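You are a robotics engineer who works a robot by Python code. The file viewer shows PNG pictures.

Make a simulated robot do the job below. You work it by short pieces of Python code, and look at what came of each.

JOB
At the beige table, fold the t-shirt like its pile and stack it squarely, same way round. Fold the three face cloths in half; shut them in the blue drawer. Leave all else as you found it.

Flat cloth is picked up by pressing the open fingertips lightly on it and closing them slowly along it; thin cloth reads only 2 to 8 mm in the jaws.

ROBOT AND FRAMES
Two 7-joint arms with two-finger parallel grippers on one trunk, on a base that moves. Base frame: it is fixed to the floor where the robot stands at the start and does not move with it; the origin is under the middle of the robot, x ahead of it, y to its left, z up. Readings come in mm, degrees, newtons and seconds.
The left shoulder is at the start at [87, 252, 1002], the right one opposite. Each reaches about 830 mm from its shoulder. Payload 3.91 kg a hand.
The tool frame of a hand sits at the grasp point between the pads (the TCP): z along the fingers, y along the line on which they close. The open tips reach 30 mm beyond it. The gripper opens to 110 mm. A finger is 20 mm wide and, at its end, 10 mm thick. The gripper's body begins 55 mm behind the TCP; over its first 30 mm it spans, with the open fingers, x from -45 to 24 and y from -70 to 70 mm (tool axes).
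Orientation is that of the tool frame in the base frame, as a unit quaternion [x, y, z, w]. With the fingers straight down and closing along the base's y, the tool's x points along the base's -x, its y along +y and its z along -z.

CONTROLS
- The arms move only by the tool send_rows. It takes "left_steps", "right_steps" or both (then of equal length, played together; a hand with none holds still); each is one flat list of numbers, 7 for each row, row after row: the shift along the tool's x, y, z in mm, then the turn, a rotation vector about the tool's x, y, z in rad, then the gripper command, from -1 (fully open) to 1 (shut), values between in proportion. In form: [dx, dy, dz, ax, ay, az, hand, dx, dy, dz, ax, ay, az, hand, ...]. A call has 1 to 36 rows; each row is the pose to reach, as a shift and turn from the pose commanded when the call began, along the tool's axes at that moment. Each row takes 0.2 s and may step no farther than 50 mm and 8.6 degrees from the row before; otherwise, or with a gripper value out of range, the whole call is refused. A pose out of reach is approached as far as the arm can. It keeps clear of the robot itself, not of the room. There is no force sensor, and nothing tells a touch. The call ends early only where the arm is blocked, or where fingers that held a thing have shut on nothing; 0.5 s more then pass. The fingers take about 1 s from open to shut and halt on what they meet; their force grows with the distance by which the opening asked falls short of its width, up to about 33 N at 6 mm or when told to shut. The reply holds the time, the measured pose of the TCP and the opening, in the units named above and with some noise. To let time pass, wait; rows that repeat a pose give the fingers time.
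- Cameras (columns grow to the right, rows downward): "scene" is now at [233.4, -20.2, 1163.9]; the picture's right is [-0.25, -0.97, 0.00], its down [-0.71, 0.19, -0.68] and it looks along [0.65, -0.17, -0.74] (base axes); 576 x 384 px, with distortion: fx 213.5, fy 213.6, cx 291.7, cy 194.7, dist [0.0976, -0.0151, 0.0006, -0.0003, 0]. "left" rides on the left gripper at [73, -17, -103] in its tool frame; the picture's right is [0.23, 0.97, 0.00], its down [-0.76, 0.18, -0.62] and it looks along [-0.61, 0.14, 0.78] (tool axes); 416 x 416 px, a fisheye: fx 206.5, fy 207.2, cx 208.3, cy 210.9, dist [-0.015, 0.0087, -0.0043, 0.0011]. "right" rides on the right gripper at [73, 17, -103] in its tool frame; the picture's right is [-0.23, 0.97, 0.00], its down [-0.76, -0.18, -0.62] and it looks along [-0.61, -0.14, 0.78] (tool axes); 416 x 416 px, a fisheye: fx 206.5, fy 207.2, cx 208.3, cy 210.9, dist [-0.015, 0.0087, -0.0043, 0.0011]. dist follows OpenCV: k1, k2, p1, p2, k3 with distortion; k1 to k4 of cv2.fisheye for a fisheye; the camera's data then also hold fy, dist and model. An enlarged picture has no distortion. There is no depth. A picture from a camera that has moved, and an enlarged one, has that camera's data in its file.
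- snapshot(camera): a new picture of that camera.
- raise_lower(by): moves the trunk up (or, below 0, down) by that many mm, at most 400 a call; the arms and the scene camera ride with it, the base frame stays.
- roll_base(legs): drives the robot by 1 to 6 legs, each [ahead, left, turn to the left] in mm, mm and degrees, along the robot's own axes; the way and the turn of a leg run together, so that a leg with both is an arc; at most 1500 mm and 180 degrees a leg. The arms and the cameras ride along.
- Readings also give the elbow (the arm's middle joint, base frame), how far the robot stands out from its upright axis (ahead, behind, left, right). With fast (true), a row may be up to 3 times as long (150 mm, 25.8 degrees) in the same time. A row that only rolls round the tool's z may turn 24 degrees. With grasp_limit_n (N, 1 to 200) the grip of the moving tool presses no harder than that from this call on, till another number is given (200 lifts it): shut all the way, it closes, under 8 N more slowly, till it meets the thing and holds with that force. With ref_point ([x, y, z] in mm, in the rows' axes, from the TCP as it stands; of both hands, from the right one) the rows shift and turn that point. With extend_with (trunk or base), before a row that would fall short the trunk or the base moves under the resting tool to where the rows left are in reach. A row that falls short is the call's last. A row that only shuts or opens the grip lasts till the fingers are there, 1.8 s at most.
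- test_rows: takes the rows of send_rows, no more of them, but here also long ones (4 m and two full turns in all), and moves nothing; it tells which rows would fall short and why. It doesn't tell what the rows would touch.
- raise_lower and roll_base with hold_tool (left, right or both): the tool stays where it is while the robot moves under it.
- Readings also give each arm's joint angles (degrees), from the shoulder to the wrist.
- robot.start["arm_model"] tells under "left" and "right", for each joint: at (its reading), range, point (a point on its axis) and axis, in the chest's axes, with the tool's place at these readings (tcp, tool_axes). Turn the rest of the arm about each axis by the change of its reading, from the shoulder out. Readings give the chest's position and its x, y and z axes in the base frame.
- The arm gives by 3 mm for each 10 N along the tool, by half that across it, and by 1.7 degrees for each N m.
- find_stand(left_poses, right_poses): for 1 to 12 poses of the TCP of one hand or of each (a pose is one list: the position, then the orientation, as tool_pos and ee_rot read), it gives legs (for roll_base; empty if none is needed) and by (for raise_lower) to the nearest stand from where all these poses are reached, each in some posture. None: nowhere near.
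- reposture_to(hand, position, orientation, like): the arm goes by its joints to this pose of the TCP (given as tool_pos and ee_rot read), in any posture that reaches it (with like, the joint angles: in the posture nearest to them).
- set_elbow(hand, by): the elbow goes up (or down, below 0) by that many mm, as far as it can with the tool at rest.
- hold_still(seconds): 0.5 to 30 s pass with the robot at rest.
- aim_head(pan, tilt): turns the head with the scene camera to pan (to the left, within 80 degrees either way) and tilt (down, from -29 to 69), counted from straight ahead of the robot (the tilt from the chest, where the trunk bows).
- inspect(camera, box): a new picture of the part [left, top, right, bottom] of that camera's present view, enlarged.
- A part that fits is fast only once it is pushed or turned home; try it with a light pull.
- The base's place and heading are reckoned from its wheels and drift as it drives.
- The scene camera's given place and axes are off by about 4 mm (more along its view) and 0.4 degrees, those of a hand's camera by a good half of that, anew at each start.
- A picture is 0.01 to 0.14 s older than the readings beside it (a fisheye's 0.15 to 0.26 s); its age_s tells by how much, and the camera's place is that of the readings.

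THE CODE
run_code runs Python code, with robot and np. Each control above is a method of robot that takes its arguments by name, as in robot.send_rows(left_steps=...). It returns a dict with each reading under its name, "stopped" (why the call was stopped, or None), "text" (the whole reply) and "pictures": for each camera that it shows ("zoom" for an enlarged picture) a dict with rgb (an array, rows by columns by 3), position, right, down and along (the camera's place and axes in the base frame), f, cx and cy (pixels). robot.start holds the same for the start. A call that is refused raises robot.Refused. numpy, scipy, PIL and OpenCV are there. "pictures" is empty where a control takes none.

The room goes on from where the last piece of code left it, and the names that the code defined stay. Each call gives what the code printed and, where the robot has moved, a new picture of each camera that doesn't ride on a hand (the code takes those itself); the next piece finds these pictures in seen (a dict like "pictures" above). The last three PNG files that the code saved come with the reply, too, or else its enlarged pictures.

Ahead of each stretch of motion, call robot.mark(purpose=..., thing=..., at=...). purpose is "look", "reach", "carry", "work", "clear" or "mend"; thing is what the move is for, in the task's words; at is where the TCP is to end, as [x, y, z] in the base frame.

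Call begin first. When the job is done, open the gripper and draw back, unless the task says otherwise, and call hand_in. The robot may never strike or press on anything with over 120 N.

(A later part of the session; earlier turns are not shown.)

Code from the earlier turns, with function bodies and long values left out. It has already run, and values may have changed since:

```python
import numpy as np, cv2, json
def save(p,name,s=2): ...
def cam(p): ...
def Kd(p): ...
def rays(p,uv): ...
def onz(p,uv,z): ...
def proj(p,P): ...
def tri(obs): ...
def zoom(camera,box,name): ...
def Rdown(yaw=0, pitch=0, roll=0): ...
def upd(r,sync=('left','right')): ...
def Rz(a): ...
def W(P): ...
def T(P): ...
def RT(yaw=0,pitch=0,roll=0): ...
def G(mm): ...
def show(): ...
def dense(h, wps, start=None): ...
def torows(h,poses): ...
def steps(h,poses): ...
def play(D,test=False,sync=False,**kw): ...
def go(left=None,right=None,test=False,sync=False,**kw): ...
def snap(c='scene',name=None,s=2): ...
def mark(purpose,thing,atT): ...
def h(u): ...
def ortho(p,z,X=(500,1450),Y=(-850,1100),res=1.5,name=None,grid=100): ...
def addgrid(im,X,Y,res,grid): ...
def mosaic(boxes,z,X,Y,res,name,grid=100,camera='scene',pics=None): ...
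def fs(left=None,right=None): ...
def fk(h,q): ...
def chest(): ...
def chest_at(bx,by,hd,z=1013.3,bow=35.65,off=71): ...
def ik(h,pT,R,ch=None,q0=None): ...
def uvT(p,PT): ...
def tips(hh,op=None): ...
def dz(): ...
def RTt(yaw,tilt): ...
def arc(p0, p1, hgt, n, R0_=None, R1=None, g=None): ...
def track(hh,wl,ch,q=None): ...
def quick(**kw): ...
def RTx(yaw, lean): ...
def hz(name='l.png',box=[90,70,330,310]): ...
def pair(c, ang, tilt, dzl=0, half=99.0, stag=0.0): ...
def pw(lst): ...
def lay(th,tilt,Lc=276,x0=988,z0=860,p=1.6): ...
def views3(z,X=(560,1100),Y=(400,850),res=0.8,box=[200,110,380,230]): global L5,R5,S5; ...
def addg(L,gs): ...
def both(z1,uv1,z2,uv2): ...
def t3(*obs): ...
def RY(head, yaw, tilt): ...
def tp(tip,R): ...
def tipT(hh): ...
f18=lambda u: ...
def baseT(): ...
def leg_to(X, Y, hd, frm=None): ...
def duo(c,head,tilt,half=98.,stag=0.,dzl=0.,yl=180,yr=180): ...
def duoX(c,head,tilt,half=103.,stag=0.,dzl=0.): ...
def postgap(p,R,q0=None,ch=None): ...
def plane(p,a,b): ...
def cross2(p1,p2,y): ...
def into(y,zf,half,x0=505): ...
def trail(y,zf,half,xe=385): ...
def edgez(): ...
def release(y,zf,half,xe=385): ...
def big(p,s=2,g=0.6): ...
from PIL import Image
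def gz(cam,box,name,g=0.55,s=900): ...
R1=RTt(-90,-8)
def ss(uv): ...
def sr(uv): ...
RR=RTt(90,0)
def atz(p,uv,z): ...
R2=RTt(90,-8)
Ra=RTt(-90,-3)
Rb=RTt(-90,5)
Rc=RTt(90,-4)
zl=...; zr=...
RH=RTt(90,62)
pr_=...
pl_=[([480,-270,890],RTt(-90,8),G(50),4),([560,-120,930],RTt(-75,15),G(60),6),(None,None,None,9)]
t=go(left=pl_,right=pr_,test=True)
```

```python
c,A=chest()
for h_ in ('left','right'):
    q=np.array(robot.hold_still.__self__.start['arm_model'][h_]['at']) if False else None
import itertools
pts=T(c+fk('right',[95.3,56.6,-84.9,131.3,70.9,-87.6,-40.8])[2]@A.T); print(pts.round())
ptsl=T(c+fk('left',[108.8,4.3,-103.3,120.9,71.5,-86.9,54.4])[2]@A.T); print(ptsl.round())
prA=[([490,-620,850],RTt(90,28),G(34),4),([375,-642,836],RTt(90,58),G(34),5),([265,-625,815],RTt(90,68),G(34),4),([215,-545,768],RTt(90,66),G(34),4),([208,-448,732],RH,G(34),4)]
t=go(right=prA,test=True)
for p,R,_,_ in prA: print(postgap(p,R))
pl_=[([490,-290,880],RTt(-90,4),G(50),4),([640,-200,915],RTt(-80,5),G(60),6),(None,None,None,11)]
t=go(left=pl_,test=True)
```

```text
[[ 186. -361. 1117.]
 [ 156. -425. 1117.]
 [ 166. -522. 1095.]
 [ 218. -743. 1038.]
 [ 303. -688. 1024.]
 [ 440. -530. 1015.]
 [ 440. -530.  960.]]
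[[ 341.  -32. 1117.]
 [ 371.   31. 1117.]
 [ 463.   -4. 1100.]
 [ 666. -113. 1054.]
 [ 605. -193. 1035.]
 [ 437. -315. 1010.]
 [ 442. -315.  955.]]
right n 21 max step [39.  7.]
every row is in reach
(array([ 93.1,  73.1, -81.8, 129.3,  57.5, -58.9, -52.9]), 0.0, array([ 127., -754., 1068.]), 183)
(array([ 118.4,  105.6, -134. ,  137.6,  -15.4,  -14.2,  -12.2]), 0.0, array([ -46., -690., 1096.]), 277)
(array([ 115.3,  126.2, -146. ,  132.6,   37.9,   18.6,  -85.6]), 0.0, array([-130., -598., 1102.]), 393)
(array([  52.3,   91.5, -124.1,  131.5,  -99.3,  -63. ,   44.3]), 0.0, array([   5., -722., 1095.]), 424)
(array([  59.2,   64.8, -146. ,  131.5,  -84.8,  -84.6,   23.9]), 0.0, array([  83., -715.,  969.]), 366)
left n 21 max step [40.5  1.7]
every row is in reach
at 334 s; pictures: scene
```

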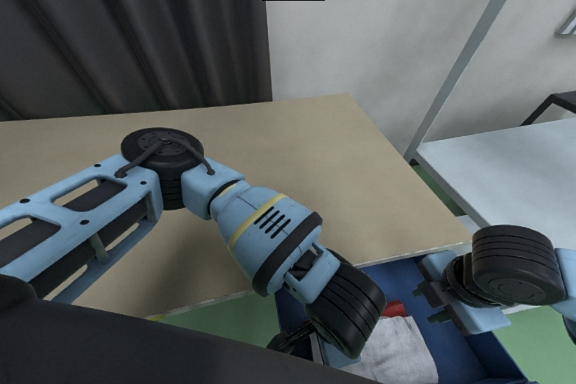

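```python
mark('reach','blue drawer handle',[208,-448,732])
prA=[([470,-615,848],RTt(90,28),G(34),4),([375,-642,836],RTt(90,58),G(34),5),([265,-625,815],RTt(90,68),G(34),4),([215,-545,768],RTt(90,66),G(34),4),([208,-448,732],RH,G(34),4)]
t=go(left=pl_,right=prA,test=True)
if 'every row is in reach' in t['text']:
    r=go(left=pl_,right=prA)
    show()
    pr=snap('right','r.png')
    zs=gz('scene',[270,270,480,384],'s.png',0.8)
```

```text
left n 21 max step [40.5  1.7]
right n 21 max step [32.5  7. ]
every row is in reach
left T [ 640.2 -199.3  915.2] cmd [ 640. -200.  915.] z [0.09, -0.0, -1.0] y [0.98, 0.17, 0.09] open 60.0 elbow [ 698.  100. 1120.] j [119.5, 42.3, -93.5, 126.6, 84.1, -88.9, 29.7]
right T [ 207.9 -447.4  732. ] cmd [ 208. -448.  732.] z [0.88, -0.0, -0.47] y [-0.47, -0.0, -0.88] open 35.0 elbow [ -15. -689. 1005.] j [7.7, 74.3, -86.6, 131.6, -92.3, -63.9, 23.1]
base T [ 202.9 -173.5] hdg -9.6 chest [ 247.6 -189.3 1126.4] trunk [-381.0, 133.0] clock 340.5 stopped None
at 341 s; pictures: scene, r.png, s.png
```

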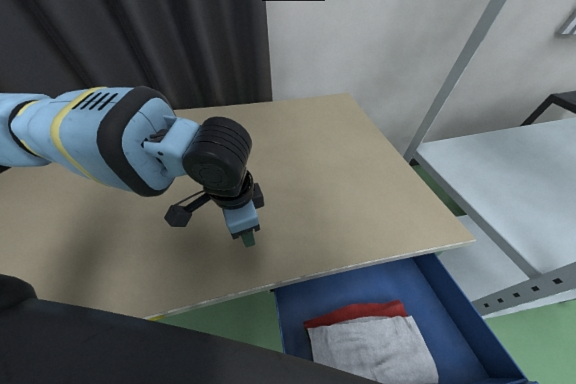

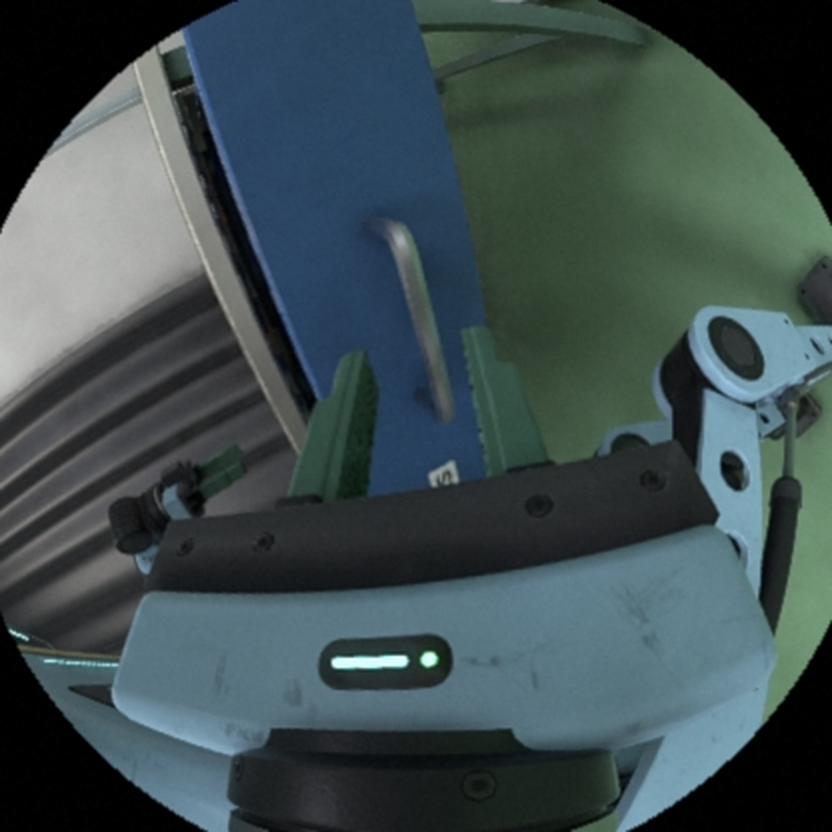

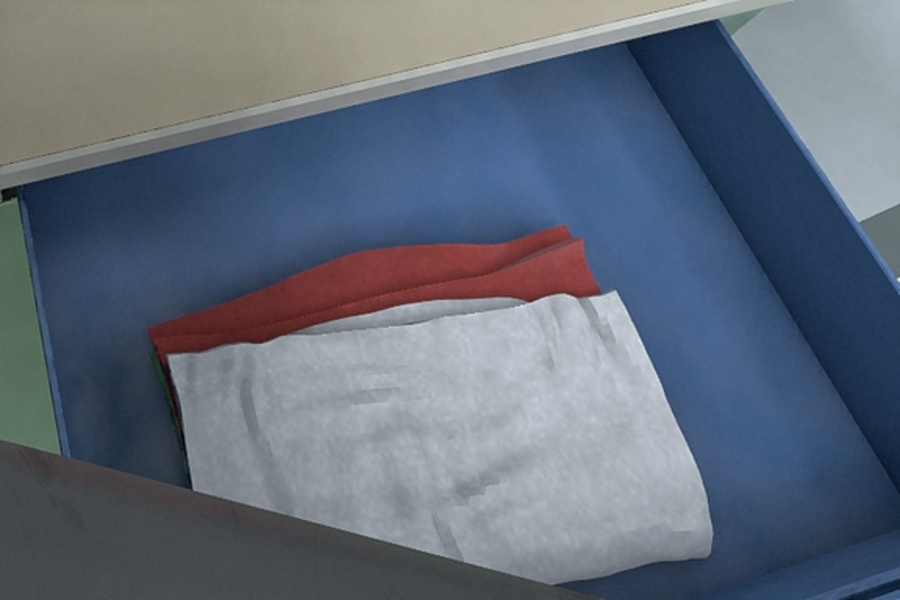

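```python
im=cv2.resize(pr['rgb'],None,fx=2.4,fy=2.4,interpolation=cv2.INTER_CUBIC)
P=W(np.array([[264,y,705] for y in np.linspace(-500,-388,15)]))
for u,v in proj(pr,P): cv2.circle(im,(int((u+.5)*2.4),int((v+.5)*2.4)),2,(255,255,0),-1)
Image.fromarray(im).save('r.png')
t=go(right=[([248,-444,711],RH,G(34),3),(None,None,1,2),([505,-444,712],RH,1,16)],test=True)
for x in (300,400,520): print(postgap([x,-444,712],RH,q0=[7.7,74.3,-86.6,131.6,-92.3,-63.9,23.1]))
```

```text
right n 21 max step [29.6  0. ]
every row is in reach
(array([ 18.3,  66.4, -81.1, 131.8, -74.4, -55. ,  12.3]), 0.0, array([   9., -679.,  958.]), 434)
(array([ 32.7,  57.8, -79. , 130.1, -52.9, -51.5,  -0.9]), 0.0, array([  61., -674.,  916.]), 381)
(array([ 49.6,  45.7, -78.8, 120.1, -32.7, -50. , -10.3]), 0.0, array([ 150., -663.,  882.]), 308)
at 341 s; pictures: scene, r.png
```

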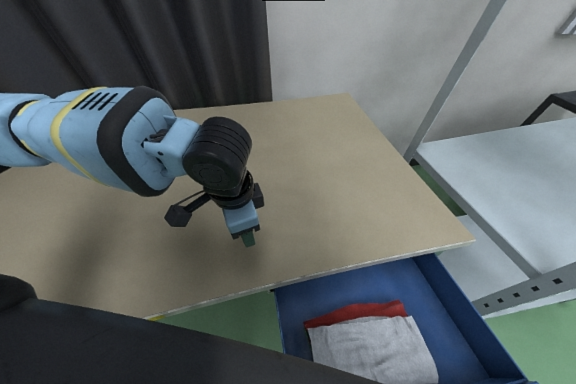

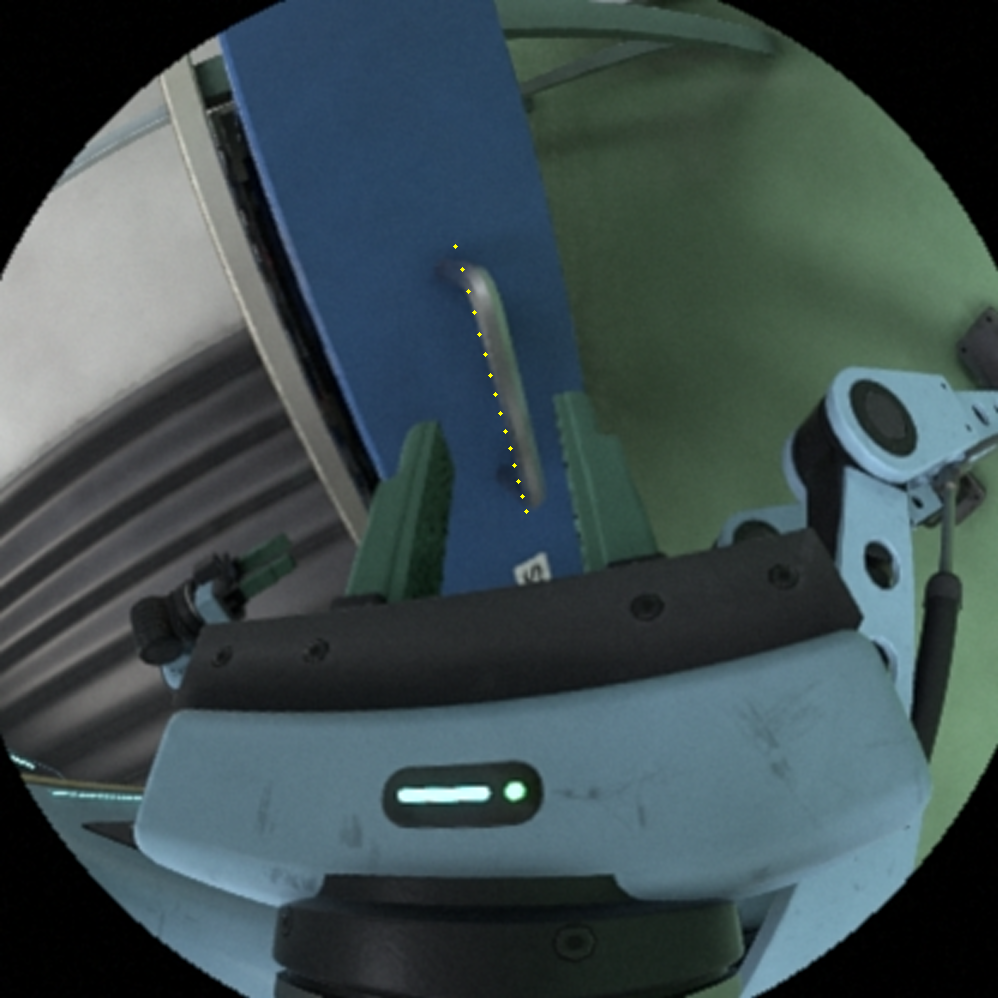

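```python
mark('reach','blue drawer handle',[247,-444,708])
r=go(right=[([247,-444,708],RH,G(34),3),(None,None,1,2)])
show()
op=r.get('right_opening',None)
print([k for k in r.keys()])
```

```text
left T [ 640.2 -199.1  915. ] cmd [ 640. -200.  915.] z [0.09, -0.0, -1.0] y [0.98, 0.17, 0.09] open 60.0 elbow [ 698.  100. 1119.] j [119.5, 42.3, -93.6, 126.6, 84.1, -88.9, 29.7]
right T [ 248.  -443.9  709.4] cmd [ 247. -444.  708.] z [0.88, -0.0, -0.47] y [-0.47, -0.0, -0.88] open 9.7 elbow [  -8. -680.  977.] j [11.7, 69.3, -83.1, 129.5, -85.5, -59.0, 19.7]
base T [ 202.9 -173.5] hdg -9.6 chest [ 247.7 -189.1 1126.4] trunk [-381.0, 133.0] clock 342.4 stopped None
['stopped', 'text', 'clock', 'left_tool_pos', 'left_ee_rot', 'left_opening', 'left_joint angles', 'left_elbow', 'right_tool_pos', 'right_ee_rot', 'right_opening', 'right_joint angles', 'right_elbow', "right joints allow a turn about the tool's z of", 'trunk travel left (down, up)', 'robot x, y, heading', 'stands out', 'chest position', 'chest axes', 'head pan, tilt', 'pictures']
at 342 s; pictures: scene
```

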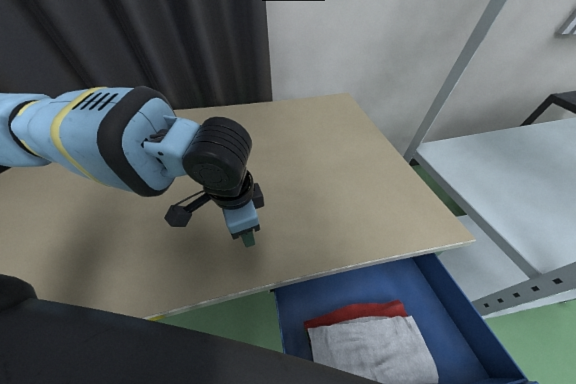

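```python
mark('work','blue drawer',[522,-444,712])
r=go(right=[([385,-444,711],RH,1,9)])
show()
zs=gz('scene',[270,250,480,384],'s.png',0.8)
```

```text
left T [ 639.8 -199.4  915.2] cmd [ 640. -200.  915.] z [0.09, -0.0, -1.0] y [0.98, 0.17, 0.09] open 60.0 elbow [ 697.  100. 1120.] j [119.3, 42.3, -93.7, 126.5, 84.0, -88.8, 29.7]
right T [ 379.6 -444.4  709.8] cmd [ 385. -444.  711.] z [0.88, -0.0, -0.48] y [-0.48, -0.0, -0.88] open 9.7 elbow [  42. -670.  922.] j [27.1, 59.2, -76.2, 130.8, -55.5, -50.9, -0.7]
base T [ 202.9 -173.5] hdg -9.6 chest [ 246.7 -189.1 1127.1] trunk [-381.0, 133.0] clock 344.6 stopped None
at 345 s; pictures: scene, s.png
```

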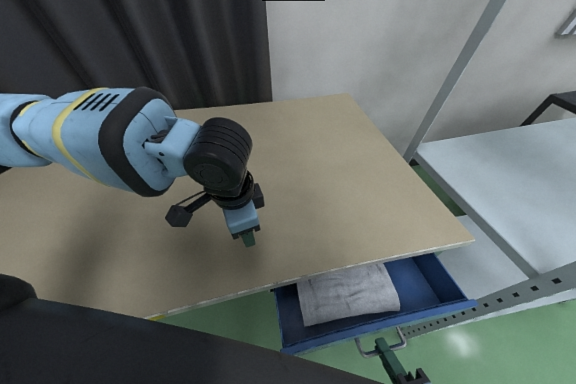

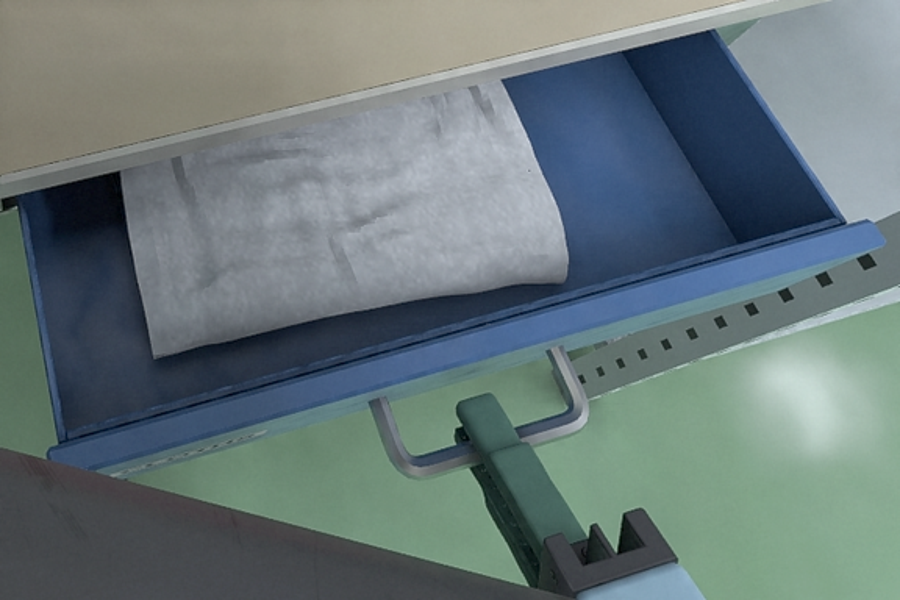

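```python
r=go(right=[([505,-444,712],RH,1,8),([525,-444,712],RH,1,4)])
show()
pr=snap('right','r.png')
zs=gz('scene',[270,220,480,360],'s.png',0.8)
```

```text
left T [ 638.4 -199.8  915.4] cmd [ 640. -200.  915.] z [0.09, -0.0, -1.0] y [0.98, 0.17, 0.09] open 60.0 elbow [ 698.  100. 1119.] j [119.4, 42.3, -93.6, 126.6, 84.1, -88.8, 29.7]
right T [ 514.8 -444.4  710.2] cmd [ 525. -444.  712.] z [0.88, -0.01, -0.48] y [-0.48, -0.0, -0.88] open 9.7 elbow [ 135. -654.  875.] j [44.9, 45.2, -73.7, 120.4, -31.1, -48.8, -14.8]
base T [ 202.6 -166.9] hdg -9.6 chest [ 245.3 -189.4 1126.6] trunk [-381.0, 133.0] clock 347.3 stopped None
at 347 s; pictures: scene, r.png, s.png
```

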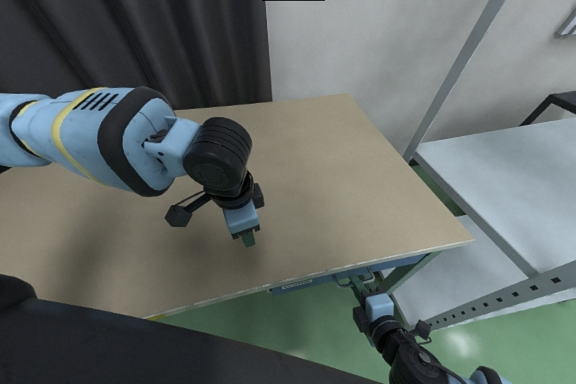

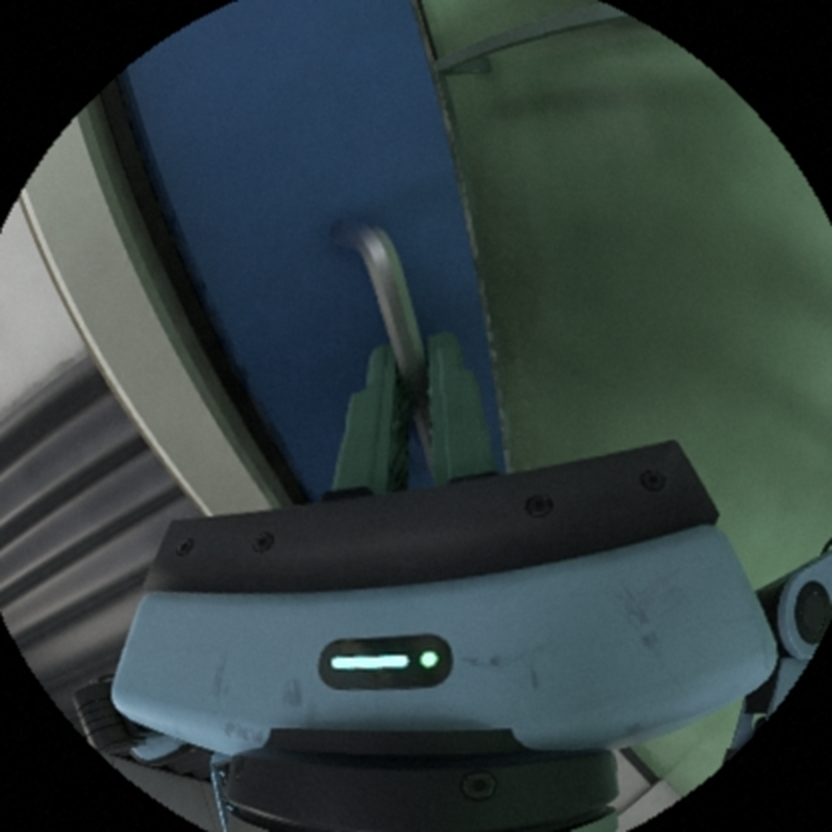

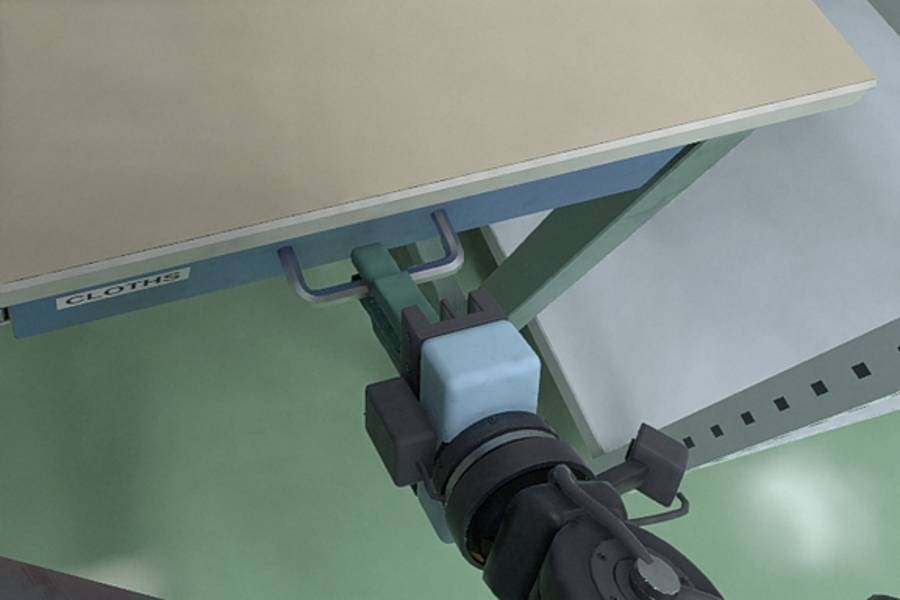

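```python
print(r['text'][-900:])
mark('clear','blue drawer handle',[405,-470,750])
path=[([517,-444,711],RH,G(36),3),([476,-445,731],RH,G(44),3),([405,-470,750],RH,G(70),4)]
t=go(right=path,test=True)
if 'every row is in reach' in t['text']:
    r=go(right=path)
    show()
    pr=snap('right','r.png')
    zs=gz('scene',[270,220,480,360],'s.png',0.8)
```

```text
clock: 347.3
left_tool_pos: [668.6, -20.8, 915.4]
left_ee_rot: [0.533, 0.845, 0.032, 0.031]
left_opening: 60.0
left_joint angles: [119.4, 42.3, -93.6, 126.6, 84.1, -88.8, 29.7]
left_elbow: [645.2, 283.9, 1119.0]
right_tool_pos: [615.3, -289.6, 710.2]
right_ee_rot: [0.685, -0.521, 0.31, -0.404]
right_opening: 9.7
right_joint angles: [44.9, 45.2, -73.7, 120.4, -31.1, -48.8, -14.8]
right_elbow: [306.0, -593.2, 875.0]
right joints allow a turn about the tool's z of: [230.0, -210.0]
trunk travel left (down, up): [-381.0, 133.0]
robot x, y, heading: [240.0, -106.3, -9.6]
stands out: [460.0, 300.0, 520.0, 540.0]
chest position: [287.2, -116.5, 1126.6]
chest axes: [[0.8672, -0.1483, -0.4754], [0.1691, 0.9856, 0.0009], [0.4684, -0.0812, 0.8798]]
head pan, tilt: [12.0, 49.9]
right n 10 max step [21.9  0. ]
every row is in reach
left T [ 640.1 -199.6  914.7] cmd [ 640. -200.  915.] z [0.09, -0.0, -1.0] y [0.98, 0.17, 0.09] open 60.0 elbow [ 698.  100. 1120.] j [119.3, 42.3, -93.7, 126.5, 83.9, -88.7, 29.7]
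right T [ 405.1 -469.5  750.3] cmd [ 405. -470.  750.] z [0.88, -0.0, -0.47] y [-0.47, 0.0, -0.88] open 70.0 elbow [  51. -691.  946.] j [32.0, 63.8, -73.3, 136.6, -46.5, -49.7, -4.0]
base T [ 202.8 -166.9] hdg -9.6 chest [ 247.4 -188.9 1127.3] trunk [-381.0, 133.0] clock 349.8 stopped None
at 350 s; pictures: scene, r.png, s.png
```

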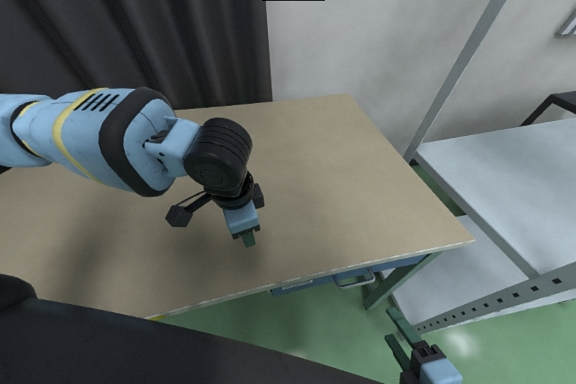

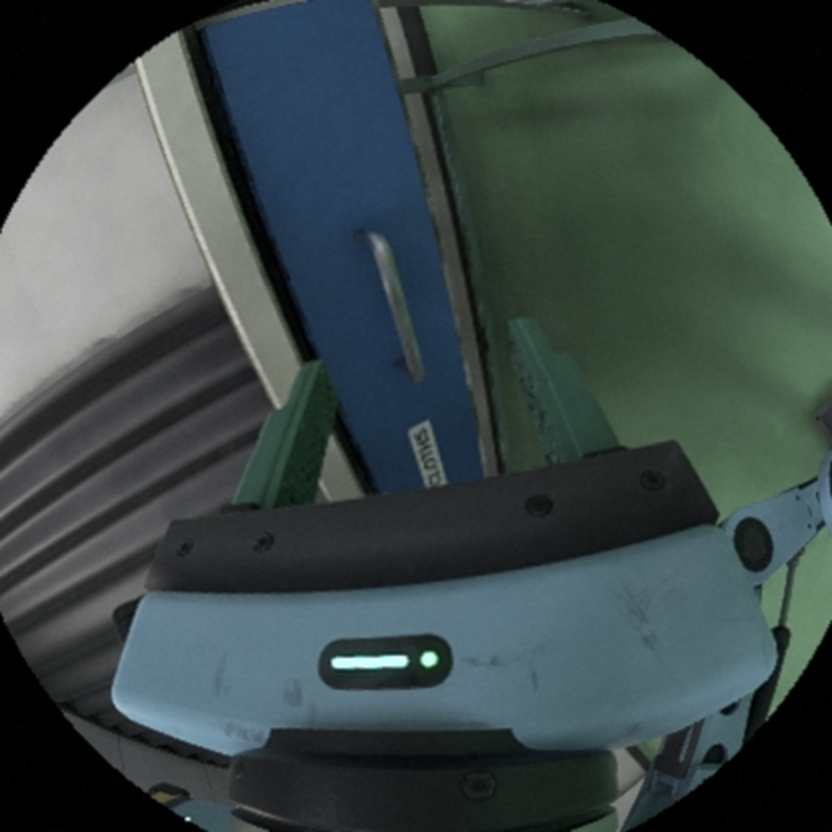

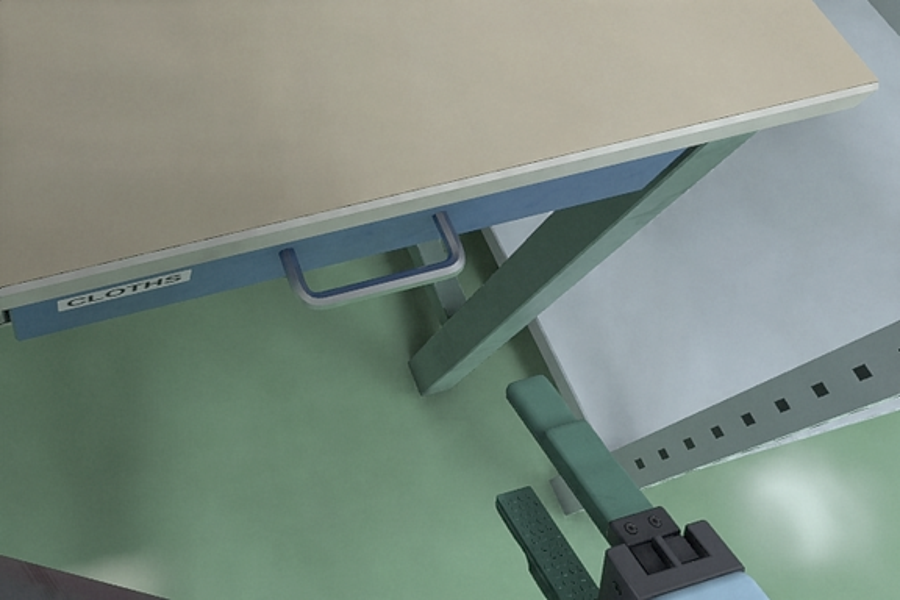

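```python
print(zs['rgb'].shape)
k=zs['rgb'].shape[1]/900
print('bar at z705',atz(zs,(385*k,283*k),705))
mark('look','t-shirt on its pile',[640,-200,915])
r=robot.aim_head(pan=72,tilt=30); upd(r)
show()
p=snap('scene','s.png')
```

```text
(384, 576, 3)
bar at z705 [ 531.6 -444.   705. ]
left T [ 639.9 -199.7  914.7] cmd [ 639.9 -199.7  914.7] z [0.09, -0.0, -1.0] y [0.98, 0.17, 0.09] open 60.0 elbow [ 698.  100. 1120.] j [119.3, 42.3, -93.7, 126.5, 83.9, -88.7, 29.7]
right T [ 405.3 -469.6  750.3] cmd [ 405.3 -469.6  750.3] z [0.88, -0.0, -0.47] y [-0.47, -0.0, -0.88] open 70.0 elbow [  51. -691.  946.] j [32.0, 63.8, -73.3, 136.5, -46.4, -49.8, -4.0]
base T [ 202.8 -166.9] hdg -9.6 chest [ 247.3 -188.9 1127.3] trunk [-381.0, 133.0] clock 351.5 stopped None
at 352 s; pictures: scene, s.png
```

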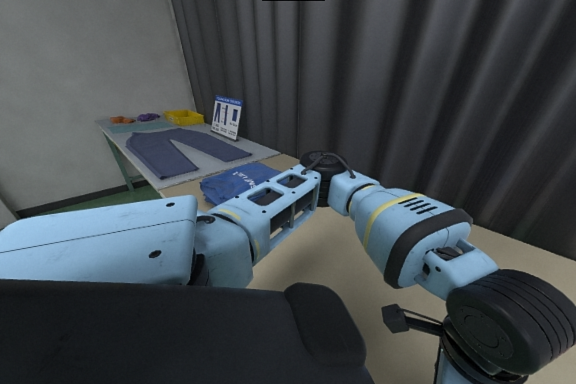

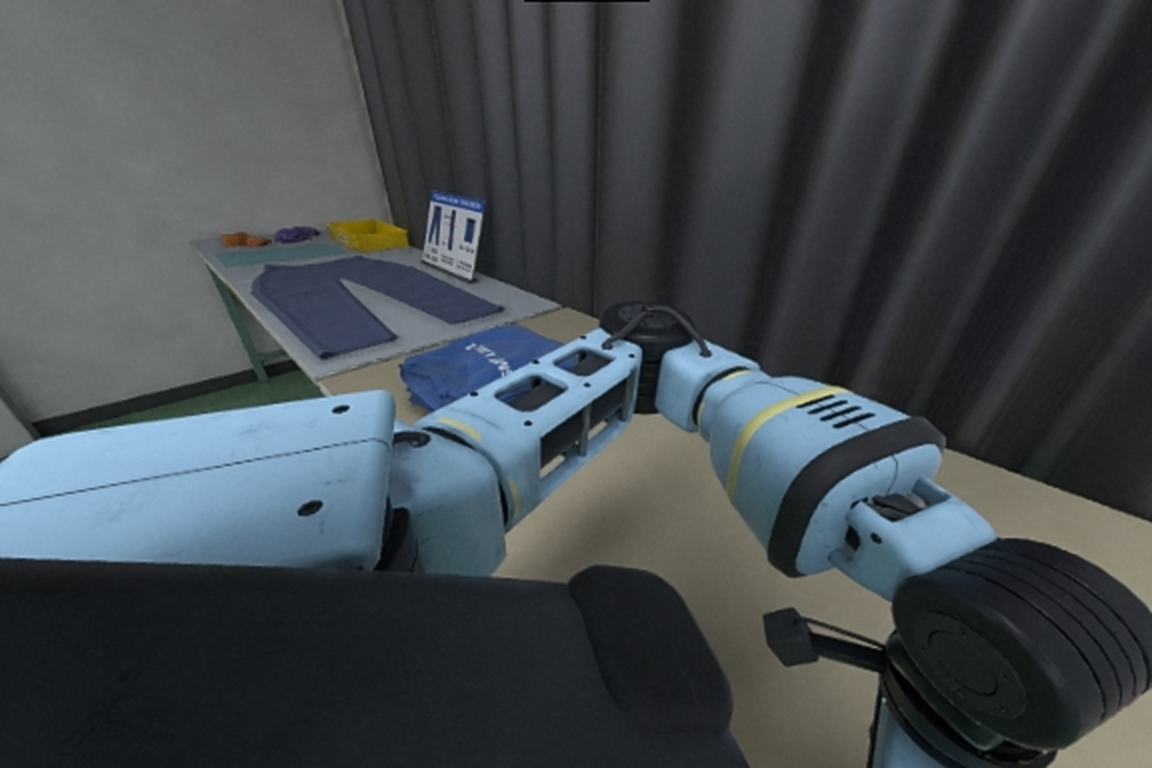

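```python
zs=gz('scene',[185,145,305,225],'s.png',0.8)
```

```text
at 352 s; pictures: s.png
```

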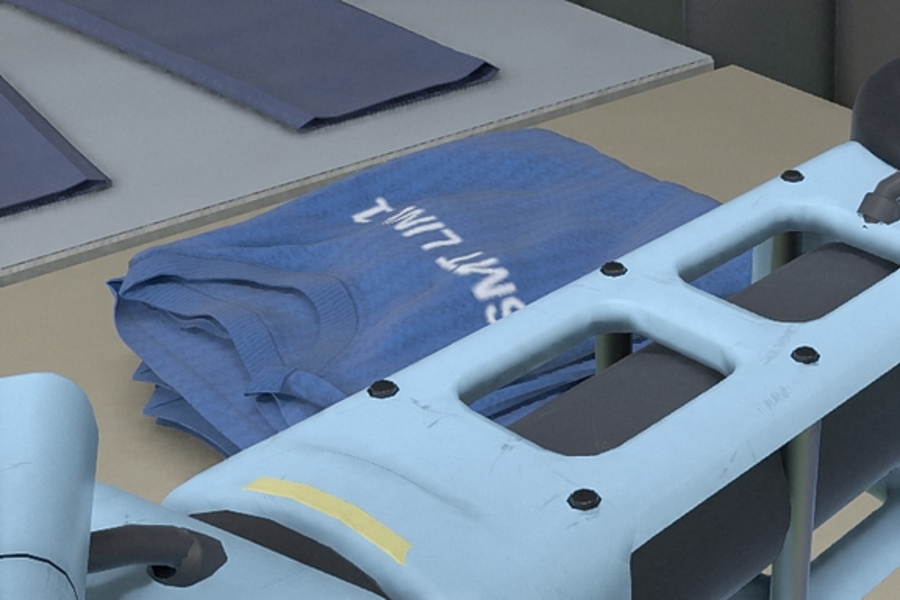

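Request:
hand_in()

```text
Handed in.
```

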